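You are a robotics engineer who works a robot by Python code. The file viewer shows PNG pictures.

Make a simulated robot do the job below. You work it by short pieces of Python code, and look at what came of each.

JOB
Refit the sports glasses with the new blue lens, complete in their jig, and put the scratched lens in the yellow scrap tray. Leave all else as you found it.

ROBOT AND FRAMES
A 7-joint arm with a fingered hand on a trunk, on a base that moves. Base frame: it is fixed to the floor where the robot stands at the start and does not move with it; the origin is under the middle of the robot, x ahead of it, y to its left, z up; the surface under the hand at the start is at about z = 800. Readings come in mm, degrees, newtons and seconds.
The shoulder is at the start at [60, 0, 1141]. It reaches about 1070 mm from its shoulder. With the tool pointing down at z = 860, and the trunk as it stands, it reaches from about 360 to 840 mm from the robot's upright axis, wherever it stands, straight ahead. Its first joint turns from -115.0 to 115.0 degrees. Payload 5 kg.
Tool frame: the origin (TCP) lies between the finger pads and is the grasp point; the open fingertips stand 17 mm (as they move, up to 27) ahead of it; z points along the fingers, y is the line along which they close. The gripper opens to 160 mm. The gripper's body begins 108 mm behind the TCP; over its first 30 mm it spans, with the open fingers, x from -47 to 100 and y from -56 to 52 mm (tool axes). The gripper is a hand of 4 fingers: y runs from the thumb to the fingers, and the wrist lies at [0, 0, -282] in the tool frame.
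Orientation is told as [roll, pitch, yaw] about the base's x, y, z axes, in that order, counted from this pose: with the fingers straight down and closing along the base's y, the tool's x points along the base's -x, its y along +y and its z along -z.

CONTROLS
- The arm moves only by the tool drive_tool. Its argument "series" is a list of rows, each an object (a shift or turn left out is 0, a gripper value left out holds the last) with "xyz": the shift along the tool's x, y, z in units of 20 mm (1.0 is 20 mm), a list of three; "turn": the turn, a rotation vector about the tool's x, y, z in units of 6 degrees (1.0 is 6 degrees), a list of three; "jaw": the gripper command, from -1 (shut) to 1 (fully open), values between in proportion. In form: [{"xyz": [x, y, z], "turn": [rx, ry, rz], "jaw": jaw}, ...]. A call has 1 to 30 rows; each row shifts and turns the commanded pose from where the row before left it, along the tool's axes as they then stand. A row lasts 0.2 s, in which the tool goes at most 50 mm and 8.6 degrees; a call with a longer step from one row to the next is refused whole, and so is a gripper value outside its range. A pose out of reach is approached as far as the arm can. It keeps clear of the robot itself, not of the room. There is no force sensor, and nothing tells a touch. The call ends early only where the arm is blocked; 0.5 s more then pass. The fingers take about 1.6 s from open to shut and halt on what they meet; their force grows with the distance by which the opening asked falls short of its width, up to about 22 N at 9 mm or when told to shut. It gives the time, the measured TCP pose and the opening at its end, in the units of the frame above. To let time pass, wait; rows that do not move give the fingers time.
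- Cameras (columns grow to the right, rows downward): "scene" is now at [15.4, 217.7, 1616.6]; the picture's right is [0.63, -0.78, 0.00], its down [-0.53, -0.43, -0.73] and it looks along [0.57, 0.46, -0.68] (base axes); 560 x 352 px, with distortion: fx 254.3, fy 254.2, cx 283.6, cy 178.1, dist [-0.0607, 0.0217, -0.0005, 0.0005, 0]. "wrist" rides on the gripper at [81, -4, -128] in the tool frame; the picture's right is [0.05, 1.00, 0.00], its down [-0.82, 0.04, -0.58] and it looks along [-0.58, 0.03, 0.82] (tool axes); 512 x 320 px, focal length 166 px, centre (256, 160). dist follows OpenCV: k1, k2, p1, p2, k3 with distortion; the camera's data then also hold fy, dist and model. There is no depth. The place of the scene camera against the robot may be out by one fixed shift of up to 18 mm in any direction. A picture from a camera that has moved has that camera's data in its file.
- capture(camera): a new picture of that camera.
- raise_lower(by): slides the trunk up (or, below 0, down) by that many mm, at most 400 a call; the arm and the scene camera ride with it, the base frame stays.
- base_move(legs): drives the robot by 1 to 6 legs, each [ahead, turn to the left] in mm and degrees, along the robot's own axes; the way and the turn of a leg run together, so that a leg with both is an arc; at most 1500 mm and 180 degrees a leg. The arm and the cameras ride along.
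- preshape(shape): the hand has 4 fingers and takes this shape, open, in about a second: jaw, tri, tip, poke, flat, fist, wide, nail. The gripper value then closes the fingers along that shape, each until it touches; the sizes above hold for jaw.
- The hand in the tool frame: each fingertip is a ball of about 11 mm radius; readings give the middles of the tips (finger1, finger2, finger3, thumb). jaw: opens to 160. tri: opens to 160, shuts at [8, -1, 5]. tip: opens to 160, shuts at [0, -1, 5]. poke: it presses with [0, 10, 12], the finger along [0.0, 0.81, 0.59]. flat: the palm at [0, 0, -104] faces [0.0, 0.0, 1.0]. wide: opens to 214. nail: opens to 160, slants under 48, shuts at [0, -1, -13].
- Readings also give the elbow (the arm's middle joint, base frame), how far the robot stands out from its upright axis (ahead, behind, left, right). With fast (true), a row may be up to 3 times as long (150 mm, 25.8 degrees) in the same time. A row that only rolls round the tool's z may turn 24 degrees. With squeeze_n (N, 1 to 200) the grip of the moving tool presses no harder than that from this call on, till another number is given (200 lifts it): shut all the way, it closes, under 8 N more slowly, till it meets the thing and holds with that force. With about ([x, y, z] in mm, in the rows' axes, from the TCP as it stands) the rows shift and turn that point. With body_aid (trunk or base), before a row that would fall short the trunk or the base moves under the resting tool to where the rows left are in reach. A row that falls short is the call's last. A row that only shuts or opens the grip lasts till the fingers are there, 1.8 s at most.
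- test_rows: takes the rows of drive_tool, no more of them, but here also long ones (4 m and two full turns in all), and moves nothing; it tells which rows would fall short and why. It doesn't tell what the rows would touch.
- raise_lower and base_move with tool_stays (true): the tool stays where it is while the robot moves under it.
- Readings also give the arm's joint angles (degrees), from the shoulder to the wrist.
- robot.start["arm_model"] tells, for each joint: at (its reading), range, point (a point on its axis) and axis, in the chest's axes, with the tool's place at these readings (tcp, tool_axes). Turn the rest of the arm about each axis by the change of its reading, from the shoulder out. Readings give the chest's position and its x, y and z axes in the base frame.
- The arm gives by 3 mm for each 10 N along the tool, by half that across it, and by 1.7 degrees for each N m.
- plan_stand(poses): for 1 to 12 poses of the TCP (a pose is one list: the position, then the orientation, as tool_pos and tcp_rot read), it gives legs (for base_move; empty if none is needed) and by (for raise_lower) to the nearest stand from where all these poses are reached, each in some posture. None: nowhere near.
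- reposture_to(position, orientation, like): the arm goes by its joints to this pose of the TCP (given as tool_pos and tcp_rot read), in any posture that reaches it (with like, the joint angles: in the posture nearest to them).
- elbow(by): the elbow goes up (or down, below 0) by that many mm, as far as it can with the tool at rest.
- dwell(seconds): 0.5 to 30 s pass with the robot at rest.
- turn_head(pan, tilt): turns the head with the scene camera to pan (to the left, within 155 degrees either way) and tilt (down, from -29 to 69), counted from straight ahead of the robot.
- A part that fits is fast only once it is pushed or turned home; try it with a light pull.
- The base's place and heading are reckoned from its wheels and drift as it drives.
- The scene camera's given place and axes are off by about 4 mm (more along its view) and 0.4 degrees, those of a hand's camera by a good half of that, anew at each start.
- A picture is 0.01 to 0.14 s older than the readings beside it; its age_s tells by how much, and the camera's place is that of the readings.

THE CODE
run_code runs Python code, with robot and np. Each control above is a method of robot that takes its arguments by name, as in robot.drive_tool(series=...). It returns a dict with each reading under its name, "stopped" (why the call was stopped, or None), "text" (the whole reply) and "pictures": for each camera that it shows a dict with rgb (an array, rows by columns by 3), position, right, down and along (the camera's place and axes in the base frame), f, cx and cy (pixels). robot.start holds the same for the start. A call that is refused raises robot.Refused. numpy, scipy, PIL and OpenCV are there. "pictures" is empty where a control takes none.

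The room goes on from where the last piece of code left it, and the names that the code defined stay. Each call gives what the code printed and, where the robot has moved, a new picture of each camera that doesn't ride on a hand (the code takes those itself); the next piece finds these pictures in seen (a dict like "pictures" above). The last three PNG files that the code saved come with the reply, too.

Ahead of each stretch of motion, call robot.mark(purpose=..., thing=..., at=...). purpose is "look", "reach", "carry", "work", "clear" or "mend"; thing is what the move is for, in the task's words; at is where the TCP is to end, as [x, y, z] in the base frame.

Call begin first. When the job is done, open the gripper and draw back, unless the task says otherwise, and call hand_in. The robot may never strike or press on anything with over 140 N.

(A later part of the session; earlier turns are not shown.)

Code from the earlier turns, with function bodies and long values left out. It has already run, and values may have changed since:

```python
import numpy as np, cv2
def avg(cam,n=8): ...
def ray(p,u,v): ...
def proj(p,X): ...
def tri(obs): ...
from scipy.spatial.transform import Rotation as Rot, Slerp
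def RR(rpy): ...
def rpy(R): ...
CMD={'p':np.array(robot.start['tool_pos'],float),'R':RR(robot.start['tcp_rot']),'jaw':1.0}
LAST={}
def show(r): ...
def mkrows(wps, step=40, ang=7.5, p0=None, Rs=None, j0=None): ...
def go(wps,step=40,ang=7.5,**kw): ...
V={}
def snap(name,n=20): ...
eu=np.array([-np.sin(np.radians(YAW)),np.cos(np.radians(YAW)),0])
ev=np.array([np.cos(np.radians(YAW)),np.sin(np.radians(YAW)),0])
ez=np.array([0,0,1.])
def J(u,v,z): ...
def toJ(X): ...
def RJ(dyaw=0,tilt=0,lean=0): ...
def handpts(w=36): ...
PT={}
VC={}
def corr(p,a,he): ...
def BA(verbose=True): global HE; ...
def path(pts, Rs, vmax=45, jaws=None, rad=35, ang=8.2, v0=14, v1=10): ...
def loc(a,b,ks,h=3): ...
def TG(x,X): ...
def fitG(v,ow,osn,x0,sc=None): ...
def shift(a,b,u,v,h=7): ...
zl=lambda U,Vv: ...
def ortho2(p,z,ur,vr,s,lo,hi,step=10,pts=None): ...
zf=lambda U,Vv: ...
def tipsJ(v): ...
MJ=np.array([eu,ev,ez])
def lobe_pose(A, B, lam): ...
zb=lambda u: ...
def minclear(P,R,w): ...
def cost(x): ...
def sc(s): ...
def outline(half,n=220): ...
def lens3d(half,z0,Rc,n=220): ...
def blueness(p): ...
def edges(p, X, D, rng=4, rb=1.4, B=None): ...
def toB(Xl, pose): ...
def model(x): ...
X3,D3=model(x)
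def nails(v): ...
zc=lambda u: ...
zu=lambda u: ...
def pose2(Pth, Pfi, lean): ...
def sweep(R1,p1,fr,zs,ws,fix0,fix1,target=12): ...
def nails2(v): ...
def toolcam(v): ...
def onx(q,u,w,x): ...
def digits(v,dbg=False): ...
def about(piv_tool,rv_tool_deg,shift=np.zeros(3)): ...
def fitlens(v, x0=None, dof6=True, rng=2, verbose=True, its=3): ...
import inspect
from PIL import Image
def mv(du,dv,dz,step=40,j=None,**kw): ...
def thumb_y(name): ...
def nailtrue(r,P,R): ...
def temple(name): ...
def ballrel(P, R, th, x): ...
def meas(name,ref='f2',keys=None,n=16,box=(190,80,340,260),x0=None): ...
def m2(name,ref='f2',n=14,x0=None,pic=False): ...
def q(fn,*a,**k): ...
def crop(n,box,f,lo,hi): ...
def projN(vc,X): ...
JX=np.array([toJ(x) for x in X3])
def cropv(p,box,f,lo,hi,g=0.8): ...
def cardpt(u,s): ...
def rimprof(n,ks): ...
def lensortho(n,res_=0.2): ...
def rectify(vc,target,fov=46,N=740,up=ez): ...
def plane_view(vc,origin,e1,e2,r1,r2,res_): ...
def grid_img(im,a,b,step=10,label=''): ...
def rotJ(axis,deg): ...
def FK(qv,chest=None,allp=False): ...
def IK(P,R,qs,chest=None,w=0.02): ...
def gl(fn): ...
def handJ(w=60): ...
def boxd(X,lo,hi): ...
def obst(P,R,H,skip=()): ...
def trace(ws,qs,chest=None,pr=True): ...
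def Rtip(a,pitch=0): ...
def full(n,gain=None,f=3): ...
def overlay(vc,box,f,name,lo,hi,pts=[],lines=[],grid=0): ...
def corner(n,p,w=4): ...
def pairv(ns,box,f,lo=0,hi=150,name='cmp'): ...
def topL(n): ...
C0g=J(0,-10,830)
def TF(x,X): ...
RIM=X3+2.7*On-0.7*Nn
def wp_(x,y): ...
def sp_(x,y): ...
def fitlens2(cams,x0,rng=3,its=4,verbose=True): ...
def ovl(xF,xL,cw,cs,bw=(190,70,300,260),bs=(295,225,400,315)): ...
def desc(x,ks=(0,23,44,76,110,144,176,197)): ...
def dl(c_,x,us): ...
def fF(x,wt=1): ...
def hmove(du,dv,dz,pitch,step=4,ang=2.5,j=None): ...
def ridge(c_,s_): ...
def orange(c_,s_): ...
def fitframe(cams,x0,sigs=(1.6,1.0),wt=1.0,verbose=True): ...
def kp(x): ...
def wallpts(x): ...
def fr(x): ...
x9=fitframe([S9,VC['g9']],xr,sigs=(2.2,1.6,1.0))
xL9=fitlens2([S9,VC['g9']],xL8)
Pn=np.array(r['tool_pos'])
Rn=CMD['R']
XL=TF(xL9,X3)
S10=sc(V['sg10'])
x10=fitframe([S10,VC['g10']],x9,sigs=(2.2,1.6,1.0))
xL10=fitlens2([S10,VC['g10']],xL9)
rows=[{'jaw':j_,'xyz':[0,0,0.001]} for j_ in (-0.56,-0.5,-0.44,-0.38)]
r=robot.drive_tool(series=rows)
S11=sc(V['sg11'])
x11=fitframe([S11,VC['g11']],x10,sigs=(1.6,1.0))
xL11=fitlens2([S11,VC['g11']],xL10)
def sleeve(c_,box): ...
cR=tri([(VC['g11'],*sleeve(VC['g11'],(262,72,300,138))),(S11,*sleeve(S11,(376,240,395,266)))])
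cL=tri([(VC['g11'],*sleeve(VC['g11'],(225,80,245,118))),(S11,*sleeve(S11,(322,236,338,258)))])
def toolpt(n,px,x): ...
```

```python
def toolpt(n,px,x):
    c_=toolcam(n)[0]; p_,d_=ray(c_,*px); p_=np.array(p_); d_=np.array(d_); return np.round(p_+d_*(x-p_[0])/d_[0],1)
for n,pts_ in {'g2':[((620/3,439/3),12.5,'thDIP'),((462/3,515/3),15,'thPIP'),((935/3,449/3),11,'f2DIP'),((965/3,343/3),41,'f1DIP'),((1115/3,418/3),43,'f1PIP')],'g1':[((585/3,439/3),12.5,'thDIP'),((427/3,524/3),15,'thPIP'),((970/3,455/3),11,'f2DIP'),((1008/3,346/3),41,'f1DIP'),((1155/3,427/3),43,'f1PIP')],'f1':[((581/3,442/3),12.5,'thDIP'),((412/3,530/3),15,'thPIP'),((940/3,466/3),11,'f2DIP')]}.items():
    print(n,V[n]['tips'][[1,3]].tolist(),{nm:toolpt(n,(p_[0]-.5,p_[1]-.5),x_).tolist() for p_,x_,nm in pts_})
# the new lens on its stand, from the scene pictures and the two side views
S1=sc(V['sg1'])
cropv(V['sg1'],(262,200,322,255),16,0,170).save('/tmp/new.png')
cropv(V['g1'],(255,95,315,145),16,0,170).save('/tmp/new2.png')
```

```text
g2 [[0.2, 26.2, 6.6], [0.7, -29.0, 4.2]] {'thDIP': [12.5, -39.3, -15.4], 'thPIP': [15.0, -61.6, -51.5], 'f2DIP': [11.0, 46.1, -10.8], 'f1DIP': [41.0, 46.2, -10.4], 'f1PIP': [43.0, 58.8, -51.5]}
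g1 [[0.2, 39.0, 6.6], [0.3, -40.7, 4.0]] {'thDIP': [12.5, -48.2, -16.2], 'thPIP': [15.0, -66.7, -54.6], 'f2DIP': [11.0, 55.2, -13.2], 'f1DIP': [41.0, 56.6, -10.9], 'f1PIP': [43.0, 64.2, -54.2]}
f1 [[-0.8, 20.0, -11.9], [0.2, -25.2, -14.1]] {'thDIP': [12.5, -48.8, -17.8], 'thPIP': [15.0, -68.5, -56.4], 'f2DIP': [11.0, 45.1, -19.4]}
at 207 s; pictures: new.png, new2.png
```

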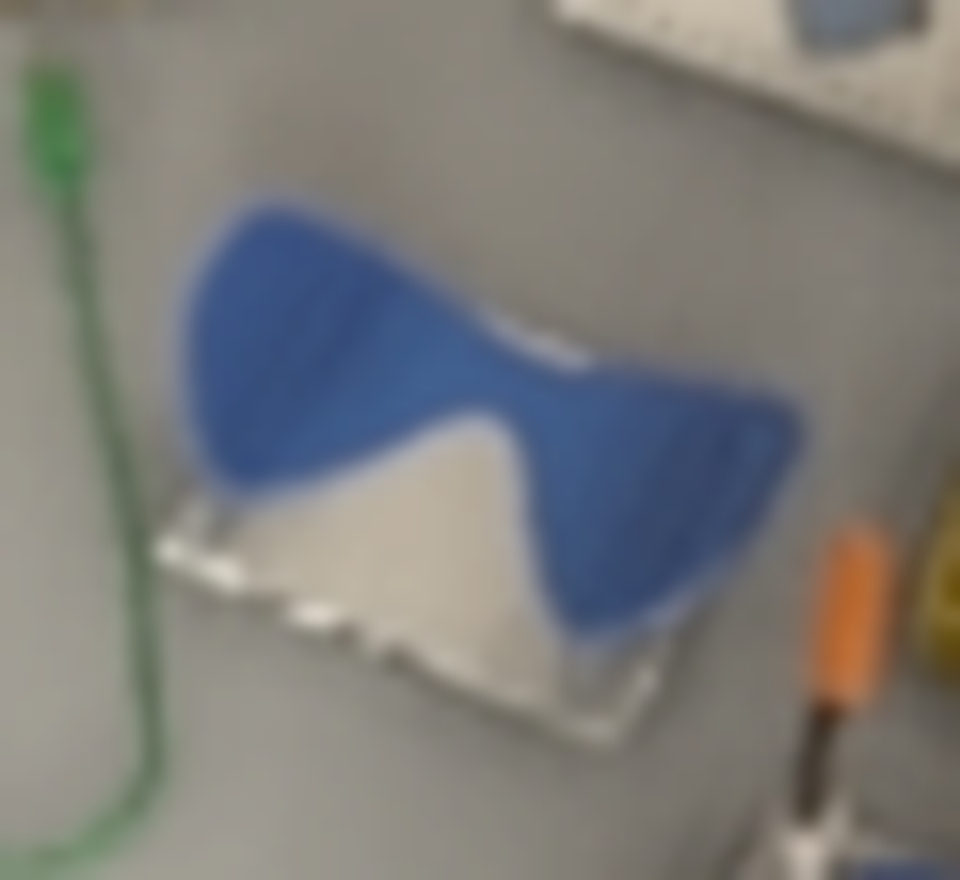

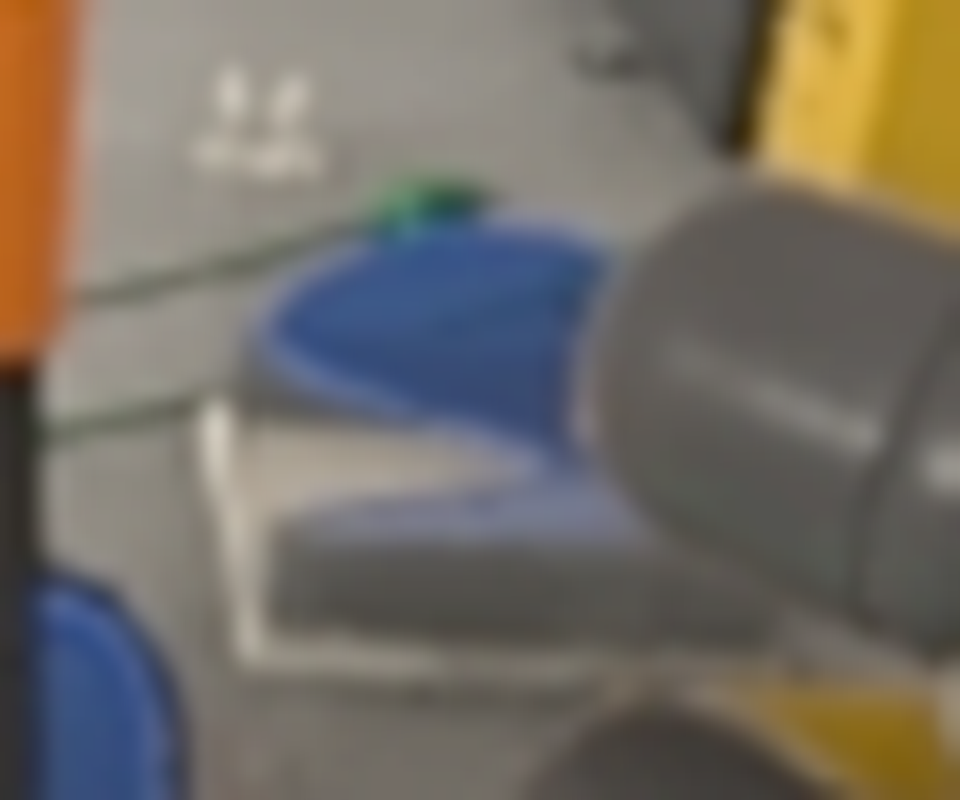

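```python
def capsP(pts,r_,n=8): return np.array([list(np.array(a_,float)*(1-t)+np.array(b_,float)*t)+[r_] for a_,b_ in zip(pts[:-1],pts[1:]) for t in np.linspace(0,1,n)])
def handT(w,shape='tip',sag=False):
    h=w/2; hp=handpts(36); parts={k_:hp[k_] for k_ in('cam','rod','body')}
    if shape=='tip':
        parts['thumb']=np.vstack([capsP([(0,-13-h,4.2),(0,-27-0.77*h,-15.6)],12.3),capsP([(0,-27-0.77*h,-15.6),(0,-55-0.43*h,-53),(0,-42,-115)],14)])
        parts['f2']=np.vstack([capsP([(0,11+h,6.5),(0,34.5+0.75*h,-11)],11),capsP([(0,34.5+0.75*h,-11),(0,52+0.42*h,-52),(0,38,-115)],12)])
    else:
        parts['thumb']=np.vstack([capsP([(0,-13.2-h,-14),(0,-36.8-h,-19)],12.3),capsP([(0,-36.8-h,-19),(0,-60-0.7*h,-56),(0,-42,-115)],13.8)])
        parts['f2']=np.vstack([capsP([(0,10.3+h,-12),(0,35+h,-19.4)],11),capsP([(0,35+h,-19.4),(0,54+0.7*h,-57),(0,38,-115)],12)])
    for n_,x_ in(('f1',30),('f3',-30)): parts[n_]=capsP([(x_,95,4),(x_,84,-19),(x_,68,-58),(x_,38,-115)],11.5) if sag else hp[n_]
    return parts
def segd(X,a_,b_):
    d_=b_-a_; t=np.clip((X-a_)@d_/(d_@d_),0,1); return np.linalg.norm(X-a_-t[:,None]*d_,axis=1)
TEM=[(np.array([23,-43,835.]),np.array([37,-4.5,974.])),(np.array([-133,9,836.]),np.array([-114,50,977.]))]
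def tclear(P,R,parts,tem=None):
    o={}
    for k_,H in parts.items():
        X=toJ(P+H[:,:3]@R.T); o[k_]=round(float(min((segd(X,*t_)-7-H[:,3]).min() for t_ in (TEM if tem is None else tem))),1)
    return o
# centre of a ball of radius r that sits in the notch
def notchv(r_):
    vs=np.arange(-5,-40,-0.1); d_=[np.hypot(JX[:,0]-0.5,JX[:,1]-v_).min() for v_ in vs]; return vs[np.argmax(np.array(d_)>r_+1.4)]
print(notchv(11),notchv(12.3))
def Rof(x): return Rot.from_rotvec(MJ.T@np.radians(x[3:])).as_matrix()
RL=Rof(xL11); print('lens axes',np.round(MJ@RL@np.stack([eu,ev,ez],1),2))
cf=TF(xL11,J(0.5,notchv(11),824.8))[0]; ct=TF(xL11,J(0.5,32.4,824.5))[0]; cm=(cf+ct)/2; print(toJ(cf),toJ(ct))
Hp=handT(42)
for tl_ in (0,5,10,15,20,25):
  s_=''
  for ln in (0,4,8,12):
    Rq=RL@RJ(180,0,0); Rq=Rq@Rot.from_rotvec([np.radians(tl_),0,0]).as_matrix()@Rot.from_rotvec([0,np.radians(ln),0]).as_matrix()
    Pq=cm-Rq@np.array([0,-1,5.3])
    c_=min(min(tclear(Pq+ez*h_,Rq,Hp).values()) for h_ in (0,20,40,70,100))
    s_+=' | %d/%d z%s c%.0f'%(tl_,ln,np.round(MJ@Rq[:,2],2)[:2],c_)
  print(s_)
```

```text
-17.299999999999955 -19.599999999999948
lens axes [[ 0.9   0.33  0.29]
 [-0.36  0.93  0.08]
 [-0.24 -0.17  0.95]]
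[-60.94575168 -26.96784451 846.36887546] [-44.82961996  19.18254898 837.39159976]
 | 0/0 z[-0.29 -0.08] c-3 | 0/4 z[-0.35 -0.05] c-6 | 0/8 z[-0.41 -0.03] c-5 | 0/12 z[-0.47 -0.  ] c1
 | 5/0 z[-0.26  0.  ] c-3 | 5/4 z[-0.32  0.03] c-6 | 5/8 z[-0.38  0.05] c-6 | 5/12 z[-0.44  0.08] c0
 | 10/0 z[-0.23  0.08] c-2 | 10/4 z[-0.29  0.11] c-7 | 10/8 z[-0.35  0.13] c-6 | 10/12 z[-0.41  0.16] c-1
 | 15/0 z[-0.2   0.17] c3 | 15/4 z[-0.26  0.19] c-5 | 15/8 z[-0.32  0.21] c-6 | 15/12 z[-0.38  0.24] c-4
 | 20/0 z[-0.16  0.24] c9 | 20/4 z[-0.22  0.27] c2 | 20/8 z[-0.29  0.29] c-5 | 20/12 z[-0.35  0.31] c-7
 | 25/0 z[-0.13  0.32] c15 | 25/4 z[-0.19  0.35] c8 | 25/8 z[-0.25  0.37] c2 | 25/12 z[-0.31  0.39] c-4
at 207 s; pictures: none, as the robot has not moved
```

```python
def Rg(tl_,ln,RLx=None): return (RL if RLx is None else RLx)@RJ(180,0,0)@Rot.from_rotvec([np.radians(tl_),0,0]).as_matrix()@Rot.from_rotvec([0,np.radians(ln),0]).as_matrix()
for tl_ in (0,5,10,15,20):
  s_=''
  for ln in (-4,-8,-12,-16):
    Rq=Rg(tl_,ln); Pq=cm-Rq@np.array([0,-1,5.3])
    cs=[tclear(Pq+ez*h_,Rq,Hp) for h_ in (0,20,40,70,100)]; k_,c_=min(((k_,v_) for d_ in cs for k_,v_ in d_.items()),key=lambda t:t[1])
    s_+=' | %d/%d z%s %s %.0f'%(tl_,ln,np.round(MJ@Rq[:,2],2)[:2],k_,c_)
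  print(s_)
```

```text
| 0/-4 z[-0.23 -0.1 ] cam -6 | 0/-8 z[-0.16 -0.13] cam -6 | 0/-12 z[-0.1  -0.15] cam -7 | 0/-16 z[-0.03 -0.17] cam -7
 | 5/-4 z[-0.2  -0.02] cam -4 | 5/-8 z[-0.13 -0.05] cam -5 | 5/-12 z[-0.07 -0.07] cam -7 | 5/-16 z[-0.  -0.1] cam -8
 | 10/-4 z[-0.17  0.06] cam 6 | 10/-8 z[-0.1   0.03] cam 4 | 10/-12 z[-0.04  0.01] cam 2 | 10/-16 z[ 0.03 -0.02] cam 0
 | 15/-4 z[-0.13  0.14] body 12 | 15/-8 z[-0.07  0.11] cam 13 | 15/-12 z[-0.    0.09] cam 11 | 15/-16 z[0.06 0.06] cam 9
 | 20/-4 z[-0.1   0.22] body 16 | 20/-8 z[-0.03  0.19] cam 22 | 20/-12 z[0.03 0.16] cam 20 | 20/-16 z[0.09 0.14] cam 17
at 207 s; pictures: none, as the robot has not moved
```

```python
for yw in (0,4,-4):
    Rq=Rot.from_rotvec(RL@ez*np.radians(yw)).as_matrix()@Rg(11,-5); Pq=cm-Rq@np.array([0,-1,5.3])
    print(yw,[min(tclear(Pq+ez*h_,Rq,Hp).items(),key=lambda t:t[1]) for h_ in (0,20,40,70,100,150)])
RLg=Rot.from_rotvec(RL@ez*np.radians(4)).as_matrix()@Rg(11,-5); PLg=cm-RLg@np.array([0,-1,5.3]); print(toJ(PLg),rpy(RLg))
zt=CMD['R'][:,2]; p0=CMD['p'].copy(); Rs0=CMD['R']
wa=path([p0-55*zt+8*ez,J(-200,20,1010),J(-170,10,1045)],[(0.27,Rs0),(0.8,RJ(-20,0,52)),(1,RJ(-42,0,25))],vmax=40,rad=40,v0=10,v1=25,ang=8.4)
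sv=dict(CMD); CMD.update(p=wa[-1][0],R=wa[-1][1])
wb=path([J(-100,0,1050),PLg+ez*190,PLg+ez*75],[(0.14,RJ(-75,0,8)),(0.62,RLg)],vmax=45,rad=40,v0=25,v1=10,ang=8.4)
CMD.update(sv)
Hj={'all':handJ(47)}; Ht=handT(160)
print(len(wa),len(wb))
print([min(tclear(p_,R_,Hj).values()) for p_,R_,_,_ in wa],[min(obst(p_,R_,Hj['all'],skip=('tR','tL')).values()) for p_,R_,_,_ in wa])
print(min(tclear(wa[-1][0],wa[-1][1],Ht).values()),[min(tclear(p_,R_,handT(60)).values()) for p_,R_,_,_ in wb])
cw_=wa[2::3]+[wa[-1]]+wb[2::3]+[wb[-1]]+[(PLg,RLg,None,400)]
qs=trace(cw_,np.array(LAST['joint angles']))
rows,_,_,_=mkrows([(a_,b_,None,400) for a_,b_,_,_ in cw_],400,90)
print(len(rows)); print(robot.test_rows(series=rows)['text'])
```

```text
0 [('cam', 7.0), ('body', 13.8), ('body', 18.6), ('body', 41.3), ('thumb', 58.8), ('thumb', 59.7)]
4 [('cam', -0.4), ('body', 14.1), ('body', 18.9), ('body', 41.7), ('thumb', 55.9), ('thumb', 61.7)]
-4 [('body', 10.6), ('body', 13.6), ('body', 18.2), ('body', 40.7), ('thumb', 57.6), ('thumb', 57.7)]
[-52.61295879  -5.10212932 847.12920698] [  0.34856873   8.40704461 127.9191371 ]
14 17
[4.5, 11.8, 33.7, 45.6, 53.9, 57.6, 62.6, 67.7, 71.7, 72.9, 73.3, 74.0, 75.3, 75.6] [21, 24, 48, 71, 86, 102, 117, 134, 151, 159, 167, 176, 183, 184]
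106.5 [76.2, 73.3, 70.9, 69.1, 68.6, 70.2, 72.7, 72.6, 73.8, 76.2, 78.6, 72.4, 68.4, 66.8, 58.0, 56.8, 46.2]
[-181.   19.  934.] [-123.   79.  157.] [   8.   63.   -5.  106.   25.  131. -119.] 0.0
[-193.   19.  976.] [ -21.   72. -110.] [  -7.   43.  -24.  120.   40.  114. -106.] 0.1
[-191.   17. 1018.] [ -0.  51. -99.] [-24.  20. -35. 130.  50.  80. -77.] 0.1
[-176.   12. 1038.] [  -1.   32. -115.] [-35.   3. -30. 133.  38.  47. -21.] 0.2
[-170.   10. 1045.] [   0.   25. -120.] [-38.  -0. -26. 131.  21.  42.   7.] 0.1
[-150.    7. 1046.] [  -1.   14. -142.] [-46.   2. -23. 126.  -4.  46.  57.] 0.1
[-123.    3. 1048.] [   0.    8. -165.] [-53.   6. -23. 120. -14.  55.  91.] 0.1
[ -89.   -1. 1046.] [  0.   8. 170.] [-59.   8. -23. 117. -19.  58. 123.] 0.1
[ -60.   -4. 1031.] [  0.   8. 146.] [-65.  13. -26. 114. -19.  61. 150.] 0.0
[-53.  -5. 965.] [  0.   8. 128.] [-66.  22. -27. 115. -12.  54. 167.] 0.0
[-53.  -5. 922.] [  0.   8. 128.] [-65.  26. -26. 116.  -8.  48. 168.] 0.0
[-53.  -5. 847.] [  0.   8. 128.] [-62.  35. -22. 117.  -2.  37. 169.] 0.0
12
every row is in reach
fingertips at the last pose, as now bent (base frame): [[424.0, 245.0, 845.0], [407.0, 269.0, 841.0], [388.0, 292.0, 837.0], [463.0, 313.0, 843.0]]
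at 207 s; pictures: scene
```

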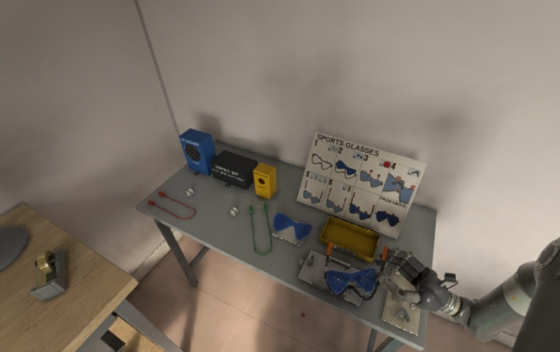

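```python
RLg=Rot.from_rotvec(RL@ez*np.radians(-3.5)).as_matrix()@Rg(11,-6); PLg=cm-RLg@np.array([0,-1,5.3]); print(toJ(PLg),rpy(RLg),tclear(PLg,RLg,Hp))
robot.mark(purpose="clear", thing="frame of the sports glasses", at=[float(x_) for x_ in wa[-1][0]])
r=go(wa,step=50,ang=8.55)
robot.mark(purpose="reach", thing="scratched lens", at=[float(x_) for x_ in PLg])
r=robot.preshape(shape='tip'); CMD['jaw']=1.0
wb=path([J(-100,0,1050),PLg+ez*190,PLg+ez*70],[(0.14,RJ(-75,0,8)),(0.66,RLg)],vmax=45,rad=40,v0=25,v1=10,ang=8.4,jaws=[(0.5,44/80-1),(1,44/80-1)])
print([min(tclear(p_,R_,handT(60)).values()) for p_,R_,_,_ in wb])
r=go(wb,step=50,ang=8.55)
v=snap('h1',20); full('h1')
V['sh1']=avg('scene',10)
```

```text
[-52.48578709  -5.22438722 847.09127853] [ -1.46680393   8.76846563 120.50393713] {'cam': 13.0, 'rod': 29.2, 'body': 13.0, 'thumb': 47.1, 'f2': 64.3, 'f1': 74.3, 'f3': 53.7}
t 209.8 pos [473.4, 180.1, 1045.3] rot [0.1, 25.2, -119.8] w 46.5 stop None | cmd [ 472.2  178.9 1045. ] [   0.   25. -120.]
  tips [[30.5, 35.7, 7.3], [-0.3, 35.1, 7.2], [-30.2, 35.6, 6.9], [-0.2, -37.0, 4.9]] q [-70.4, -0.3, -58.1, 131.2, 21.6, 41.4, 7.1] chest [0.2, 0.3, 1141.0]
[76.1, 73.2, 70.9, 69.3, 69.0, 70.7, 72.3, 72.0, 73.0, 75.4, 77.9, 71.6, 67.6, 66.6, 59.8, 58.7, 54.4, 42.6]
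t 214.8 pos [435.1, 291.3, 919.0] rot [-1.5, 9.0, 120.4] w 44.3 stop None | cmd [432.9 290.7 917.1] [ -1.5   8.8 120.5]
  tips [[29.9, 123.1, -13.3], [0.1, 31.9, 5.8], [-29.6, 124.8, -14.5], [0.7, -35.5, 4.4]] q [-87.9, 36.8, -54.6, 116.6, 16.3, 51.2, 153.2] chest [-0.9, -0.4, 1141.4]
std 4.481710429577873
h1 cam [ 464.5  240.  1056.9] in tool [  80.    -2.7 -126.9]
std 0.7282988921334443
at 215 s; pictures: scene, full.png
```

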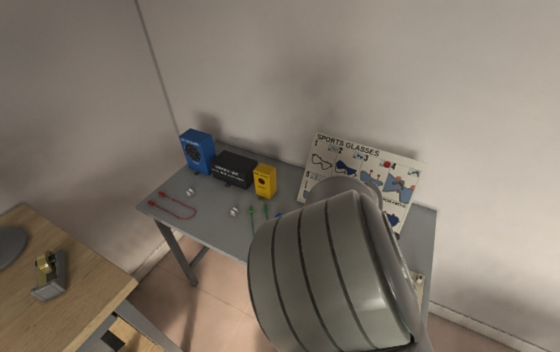

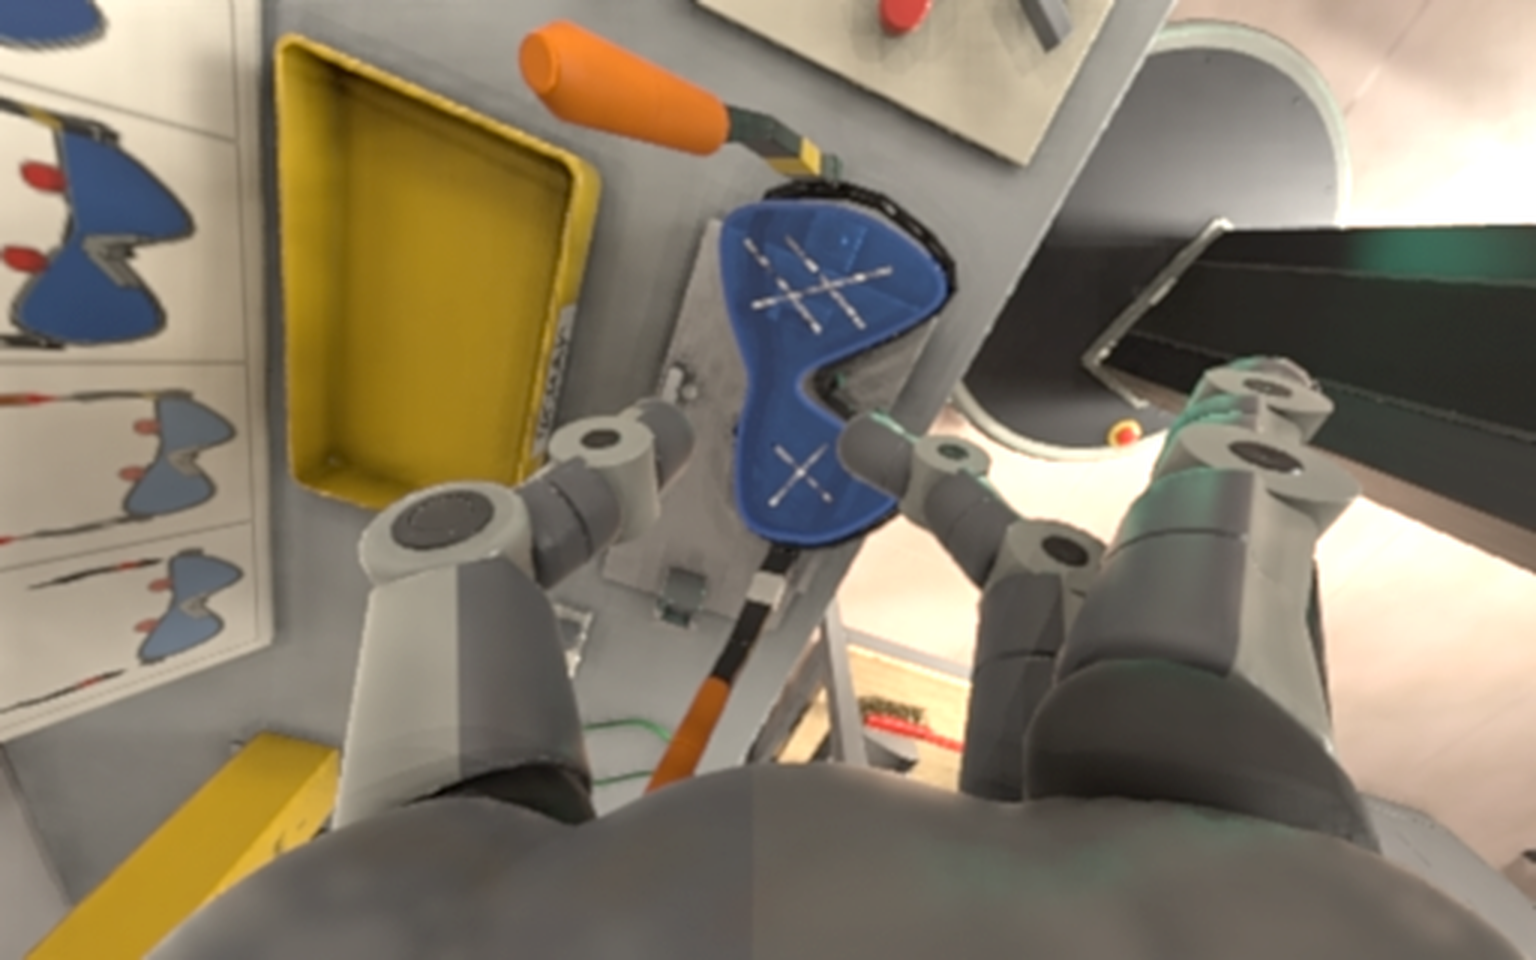

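```python
VC['h1']=corr(V['h1'],np.zeros(6),HE)
try:
    P,R=loc('d1','h1',['jigFR','jigFL','wFR'],4)
except Exception as e: print(e)
print(proj(VC['h1'],np.array([PT[k] for k in ('jigFR','jigFL','rackNL','jigNL')])))
xa=fitlens2([VC['h1']],xL11); xb=fitlens2([VC['h1'],S11,VC['g11']],xL11)
overlay(VC['h1'],(185,45,345,215),7,'ov',0,150,[PT[k] for k in ('jigFR','jigFL','rackNL','jigNL','wFR')],[TF(xb,X3[::2]),TF(x11,RIM[::2])],grid=10)
```

```text
['jigFR', 'jigFL', 'wFR']
h1 tcp [-51.5  -3.5 915.8] act-cmd [ 1.   1.7 -1.3] rms 0.13
[[235.95204729  72.46547706]
 [199.57642706 191.9263596 ]
 [341.30073563  54.55315639]
 [257.43483464 208.93167738]]
lens [-58.3 -10.2  17.9   7.2 -15.7  20.2] [198] err 0.2
lens [-58.4  -9.8  20.2   7.5 -16.3  20. ] [199, 217, 124] err 0.34
at 215 s; pictures: ov.png
```

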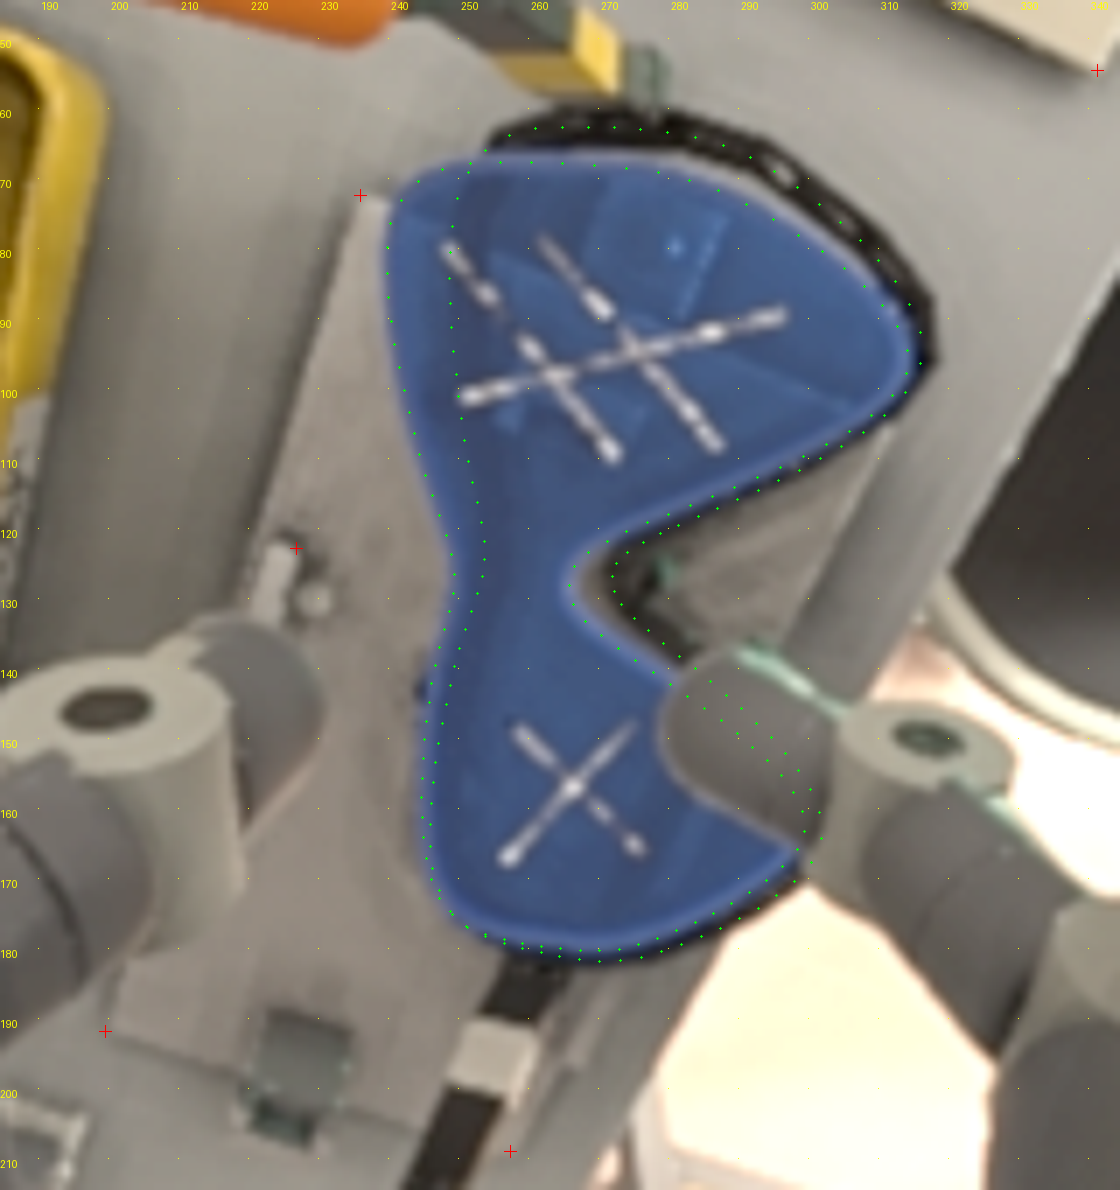

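```python
xLo=xb.copy(); xLo[2]=19.3; RL=Rof(xLo)
cf=TF(xLo,J(0.5,-17.3,824.8))[0]; ct=TF(xLo,J(0.5,32.4,824.5))[0]; cm=(cf+ct)/2
PLg=cm-RLg@np.array([0.3,-1.5,5.2])
tg=PLg-(0.8*eu+1.8*ev+0.6*ez)
robot.mark(purpose="reach", thing="scratched lens", at=[float(x_) for x_ in tg])
r=go(path([tg],[(1,RLg)],vmax=22,v0=12,v1=5),step=50)
v=snap('h2',16)
P,R=loc('h1','h2',['jigFR','jigFL','wFR'],4)
xa=fitlens2([VC['h2']],xLo)
def inLens(x,X): return np.round(toJ((np.atleast_2d(X)-C0g-MJ.T@np.array(x[:3]))@Rof(x)+C0g),1)
tips=np.array(r['fingertips'])[[1,3]]; print(inLens(xa,P+tips@R.T))
overlay(VC['h2'],(175,60,345,250),6,'ov',0,150,[PT[k] for k in ('jigFR','jigFL','wFR')],[TF(xa,X3[::2])],grid=10)
```

```text
t 216.2 pos [432.2, 288.0, 846.2] rot [-1.4, 9.1, 120.5] w 44.8 stop None | cmd [430.8 288.4 845.5] [ -1.5   8.8 120.5]
  tips [[29.9, 123.1, -13.3], [0.1, 31.9, 5.8], [-29.6, 124.8, -14.5], [0.7, -35.5, 4.4]] q [-82.1, 43.4, -46.9, 117.7, 26.6, 42.1, 150.7] chest [-0.8, -0.3, 1141.5]
std 3.908284842687107
h2 cam [463.7 235.5 984.4] in tool [  82.3   -3.6 -126.7]
[]
Traceback (most recent call last):
  File "code41", line 6, in loc
    o=track(a,b,ks,h); print(list(o)); return pnp(b,o)
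                                              ~~~^^^^^
  File "code27", line 8, in pnp
    s=least_squares(f,np.zeros(6)); VC[v]=corr(V[v],s.x,HE); P,R=tcp_of(VC[v])
  File "code27", line 7, in <lambda>
    f=lambda a:np.concatenate([((proj(corr(V[v],a,HE),X)-U)/0.25).ravel(),a[:3]/0.9,a[3:]/0.12])
                                 ~~~~^^^^^^^^^^^^^^^^^^^
  File "code2", line 20, in proj
    X=np.atleast_2d(np.array(X,float))-p['position']
      ~~~~~~~~~~~~~~~~~~~~~~~~~~~~~~~~^~~~~~~~~~~~~~
ValueError: operands could not be broadcast together with shapes (1,0) (3,)
at 216 s; pictures: scene
```

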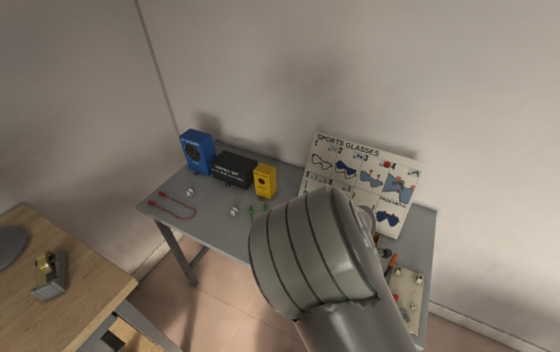

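```python
import inspect
print(CMD, list(V.keys())[-10:])
full('h2')
```

```text
{'p': array([430.79200205, 288.40080807, 845.45537912]), 'R': array([[ 0.50166499, -0.85933123,  0.09940867],
       [-0.85152434, -0.51079333, -0.11830668],
       [ 0.15244191, -0.02529859, -0.98798859]]), 'jaw': -0.44999999999999996} ['sg8', 'g9', 'sg9', 'g10', 'sg10', 'g11', 'sg11', 'h1', 'sh1', 'h2']
at 216 s; pictures: full.png
```

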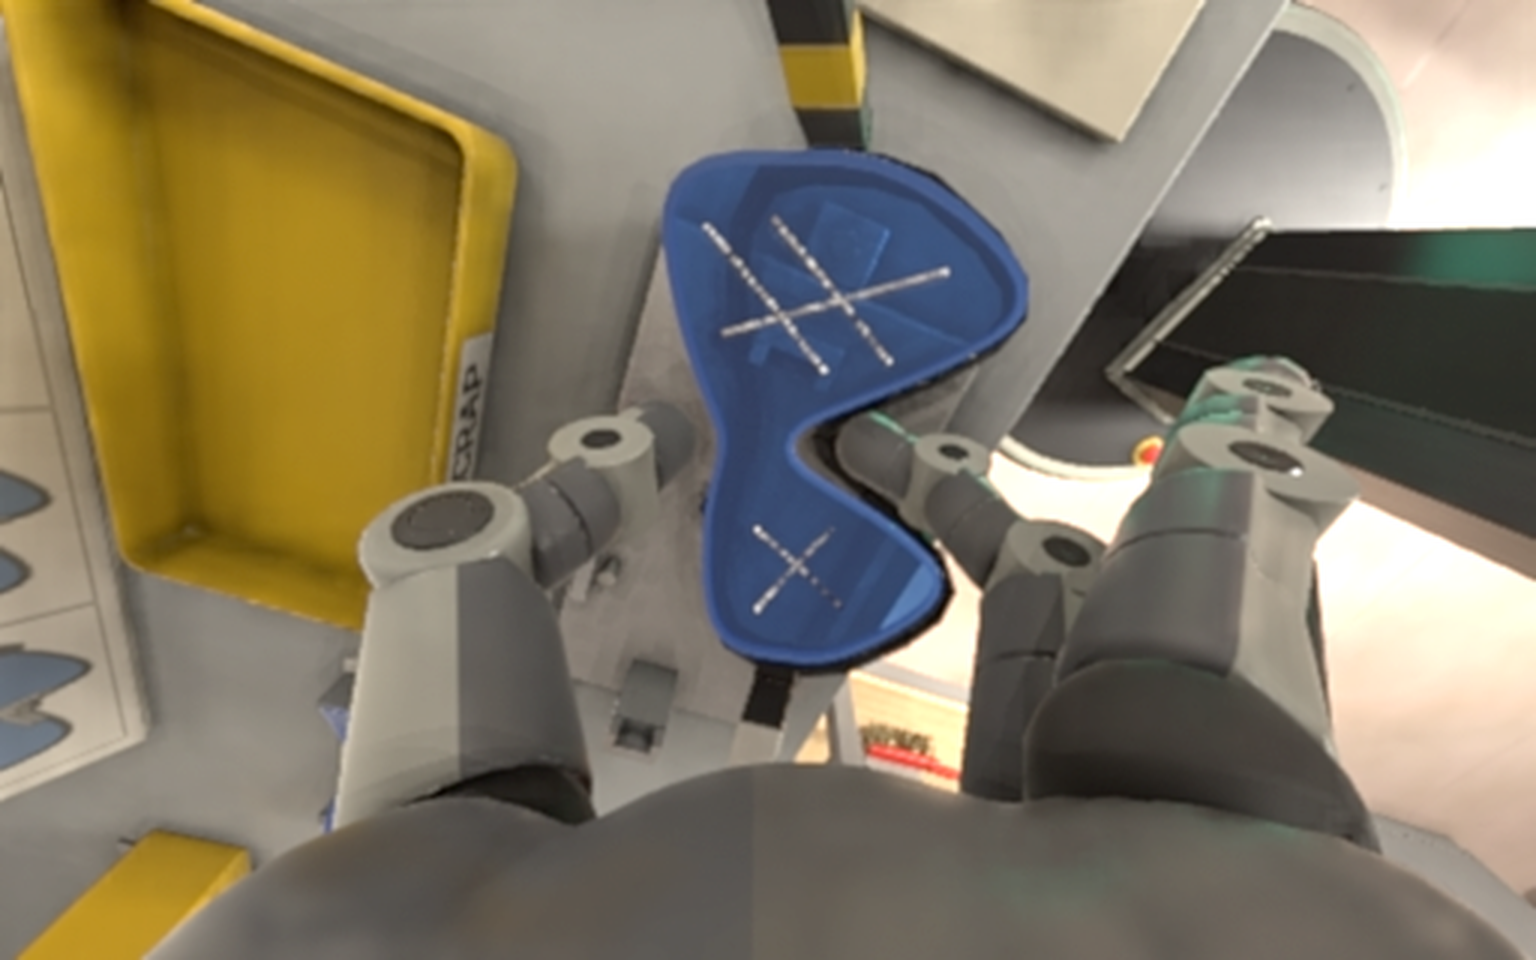

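```python
VC['h2']=corr(V['h2'],np.zeros(6),HE)
xh=fitlens2([VC['h2']],xLo)
def inLens(x,X): return toJ((np.atleast_2d(X)-C0g-MJ.T@np.array(x[:3]))@Rof(x)+C0g).round(1)
tips=np.array(LAST['fingertips']); print(tips)
print('xLo',xLo,inLens(xLo,tips)); print(inLens(xh,tips))
tp=np.array(LAST['tool_pos']);tR=RR(LAST['tcp_rot'])
print((tips-tp)@tR)
cl=np.array([tp+tR@[0,11+13,6],tp+tR@[0,-13-13,4.3]])
print(inLens(xLo,cl),inLens(xh,cl))
print('zc0',zc(0),'zu0',zu(0))
overlay(VC['h2'],(170,30,370,240),5,'ov',0,200,TF(xh,X3[::4]),[TF(xLo,X3)])
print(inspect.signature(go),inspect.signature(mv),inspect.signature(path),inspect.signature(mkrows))
```

```text
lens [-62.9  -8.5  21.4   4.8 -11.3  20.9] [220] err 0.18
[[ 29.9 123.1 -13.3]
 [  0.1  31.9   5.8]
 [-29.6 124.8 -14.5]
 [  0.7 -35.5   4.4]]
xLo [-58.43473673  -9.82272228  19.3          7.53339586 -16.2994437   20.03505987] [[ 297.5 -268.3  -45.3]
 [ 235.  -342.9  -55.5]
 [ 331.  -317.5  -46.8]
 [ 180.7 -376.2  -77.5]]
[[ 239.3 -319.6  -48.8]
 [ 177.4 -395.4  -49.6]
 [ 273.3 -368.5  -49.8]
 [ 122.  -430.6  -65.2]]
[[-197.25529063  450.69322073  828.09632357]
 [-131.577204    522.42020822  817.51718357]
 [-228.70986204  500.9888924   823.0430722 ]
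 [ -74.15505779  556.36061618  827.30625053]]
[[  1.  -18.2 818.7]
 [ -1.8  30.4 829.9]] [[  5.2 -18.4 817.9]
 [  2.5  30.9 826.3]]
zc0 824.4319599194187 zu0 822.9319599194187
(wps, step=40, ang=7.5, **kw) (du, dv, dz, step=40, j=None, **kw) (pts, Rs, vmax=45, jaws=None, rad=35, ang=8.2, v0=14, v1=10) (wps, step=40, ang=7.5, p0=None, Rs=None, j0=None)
at 216 s; pictures: ov.png
```

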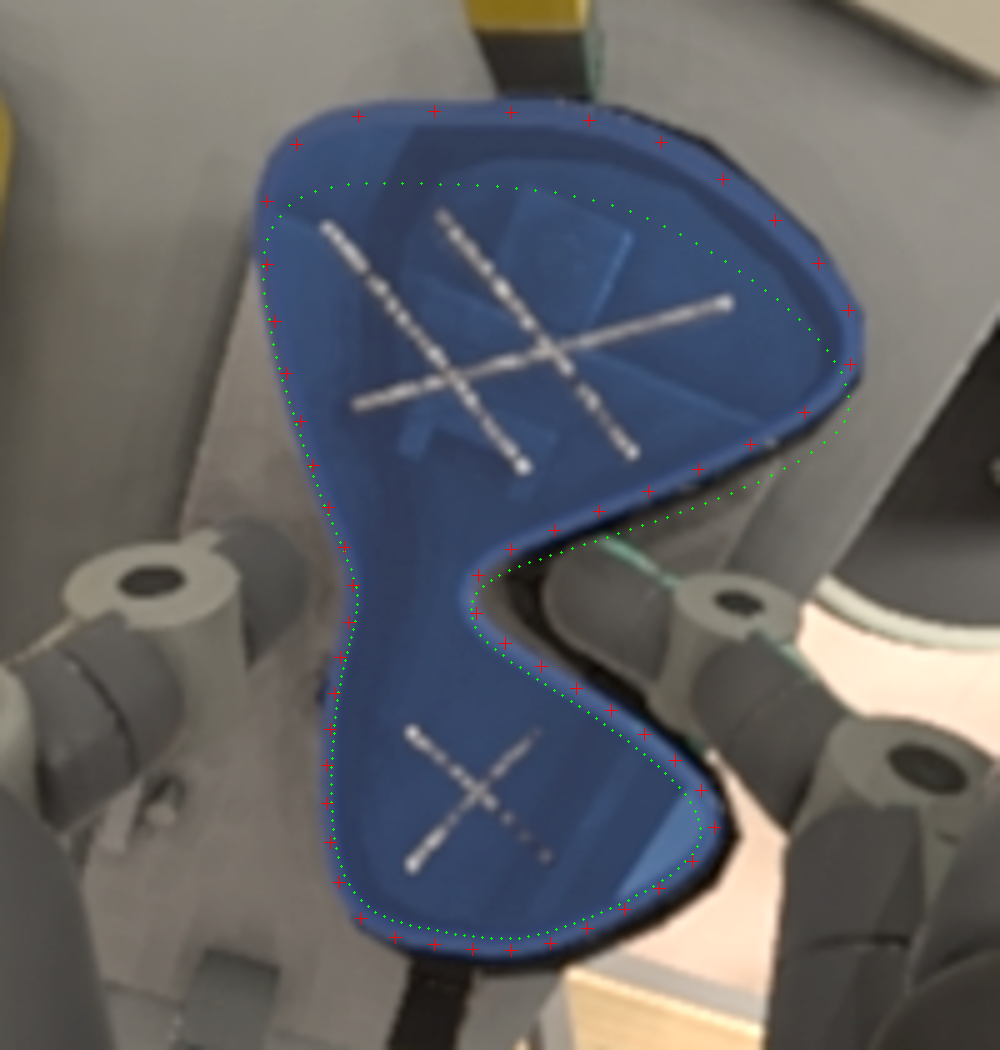

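```python
print(PLg,toJ(PLg),rpy(RLg))
print(inLens(xLo,np.array([PLg+RLg@[0,24,6],PLg+RLg@[0,-26,4.3]])))
print([k for k in VC.keys()][-8:])
x1=fitlens2([VC['h1']],xLo)
overlay(VC['h1'],(170,30,370,240),5,'ov',0,200,TF(x1,X3[::4]),[TF(xLo,X3)])
print(toJ(VC['h1']['position']),toJ(VC['h2']['position']),toJ(V['h2']['position']),toJ(V['h2']['tp']))
```

```text
[432.38633838 289.55756719 846.05537912] [-53.47149374  -5.96127853 846.05537912] [ -1.46680393   8.76846563 120.50393713]
[[  2.3 -17.3 819. ]
 [ -0.6  31.4 830.3]]
['g3', 'g7', 'g8', 'g9', 'g10', 'g11', 'h1', 'h2']
lens [-58.3 -10.2  17.9   7.2 -15.7  20.2] [198] err 0.21
[-108.03928751   15.41699087 1055.63933389] [-112.26182333   13.02814048  984.34964126] [-112.85824972   13.42890425  984.4       ] [-54.95628242  -6.4673814  846.2       ]
at 216 s; pictures: ov.png
```

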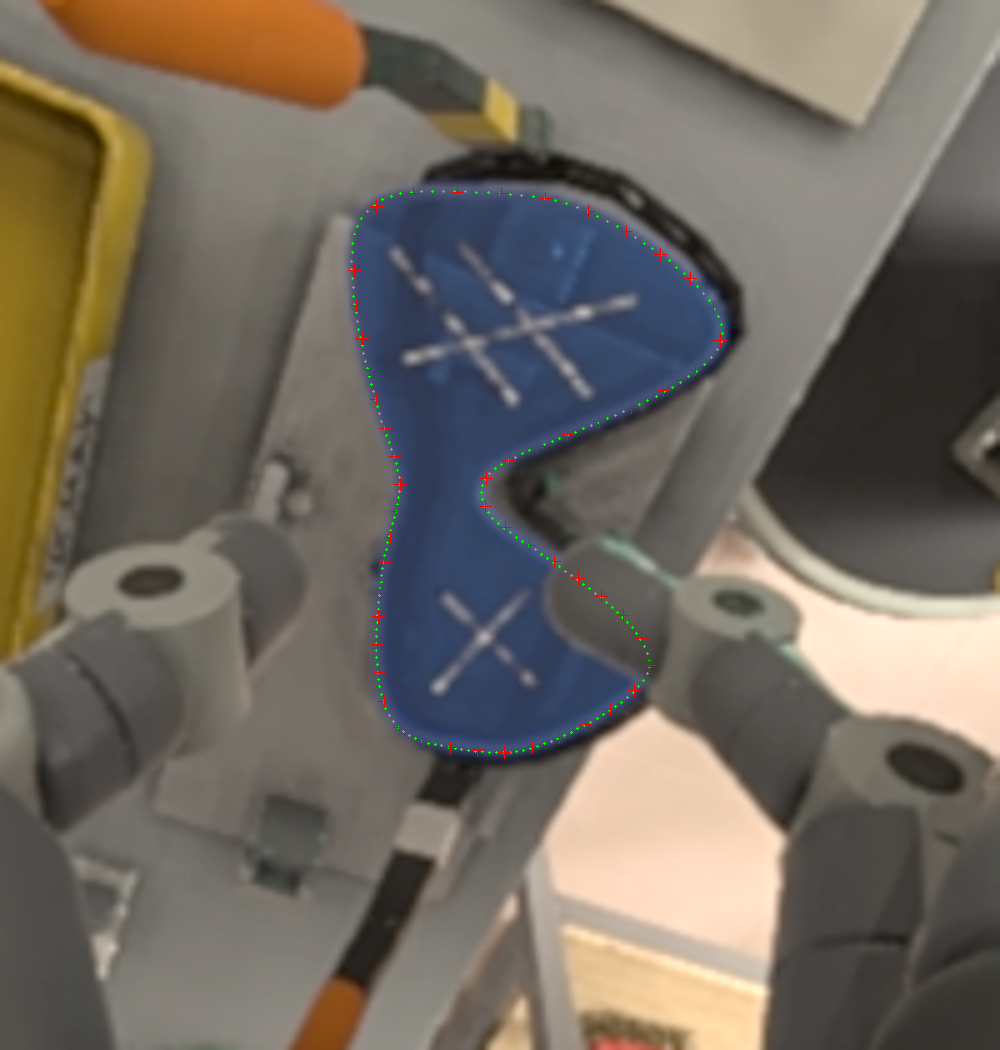

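```python
xh2=xh.copy()
for rg in (8,6,4,3): xh2=fitlens2([VC['h2']],xh2,rng=rg)
overlay(VC['h2'],(170,30,370,240),5,'ov',0,200,[],[TF(xh2,X3),TF(x11,RIM[::2])])
print(inLens(xh2,cl))
op=np.array([tp+tR@tips[1],tp+tR@tips[3]]); print(inLens(xh2,op),inLens(x11,op),toJ(op))
s_=avg('scene',10); V['sh2']=s_
im=s_['rgb']; Image.fromarray(np.clip(im,0,255).astype('uint8')).resize((1680,1056),Image.LANCZOS).save('/tmp/sc.png')
```

```text
lens [-62.9  -8.5  21.5   4.8 -11.3  20.9] [220] err 0.19
lens [-62.9  -8.5  21.5   4.8 -11.3  20.9] [220] err 0.19
lens [-62.9  -8.5  21.4   4.8 -11.3  20.9] [220] err 0.18
lens [-62.9  -8.5  21.4   4.8 -11.3  20.9] [220] err 0.18
[[  5.2 -18.4 817.9]
 [  2.5  30.9 826.3]]
[[  5.6 -26.2 817.1]
 [  1.3  40.3 827.5]] [[ -4.3 -24.  836.5]
 [ -4.1  39.9 858.2]] [[-66.11050389 -36.2140658  839.72094832]
 [-44.84633918  27.68654087 842.8238126 ]]
std 0.7282726964398087
at 216 s; pictures: ov.png, sc.png
```

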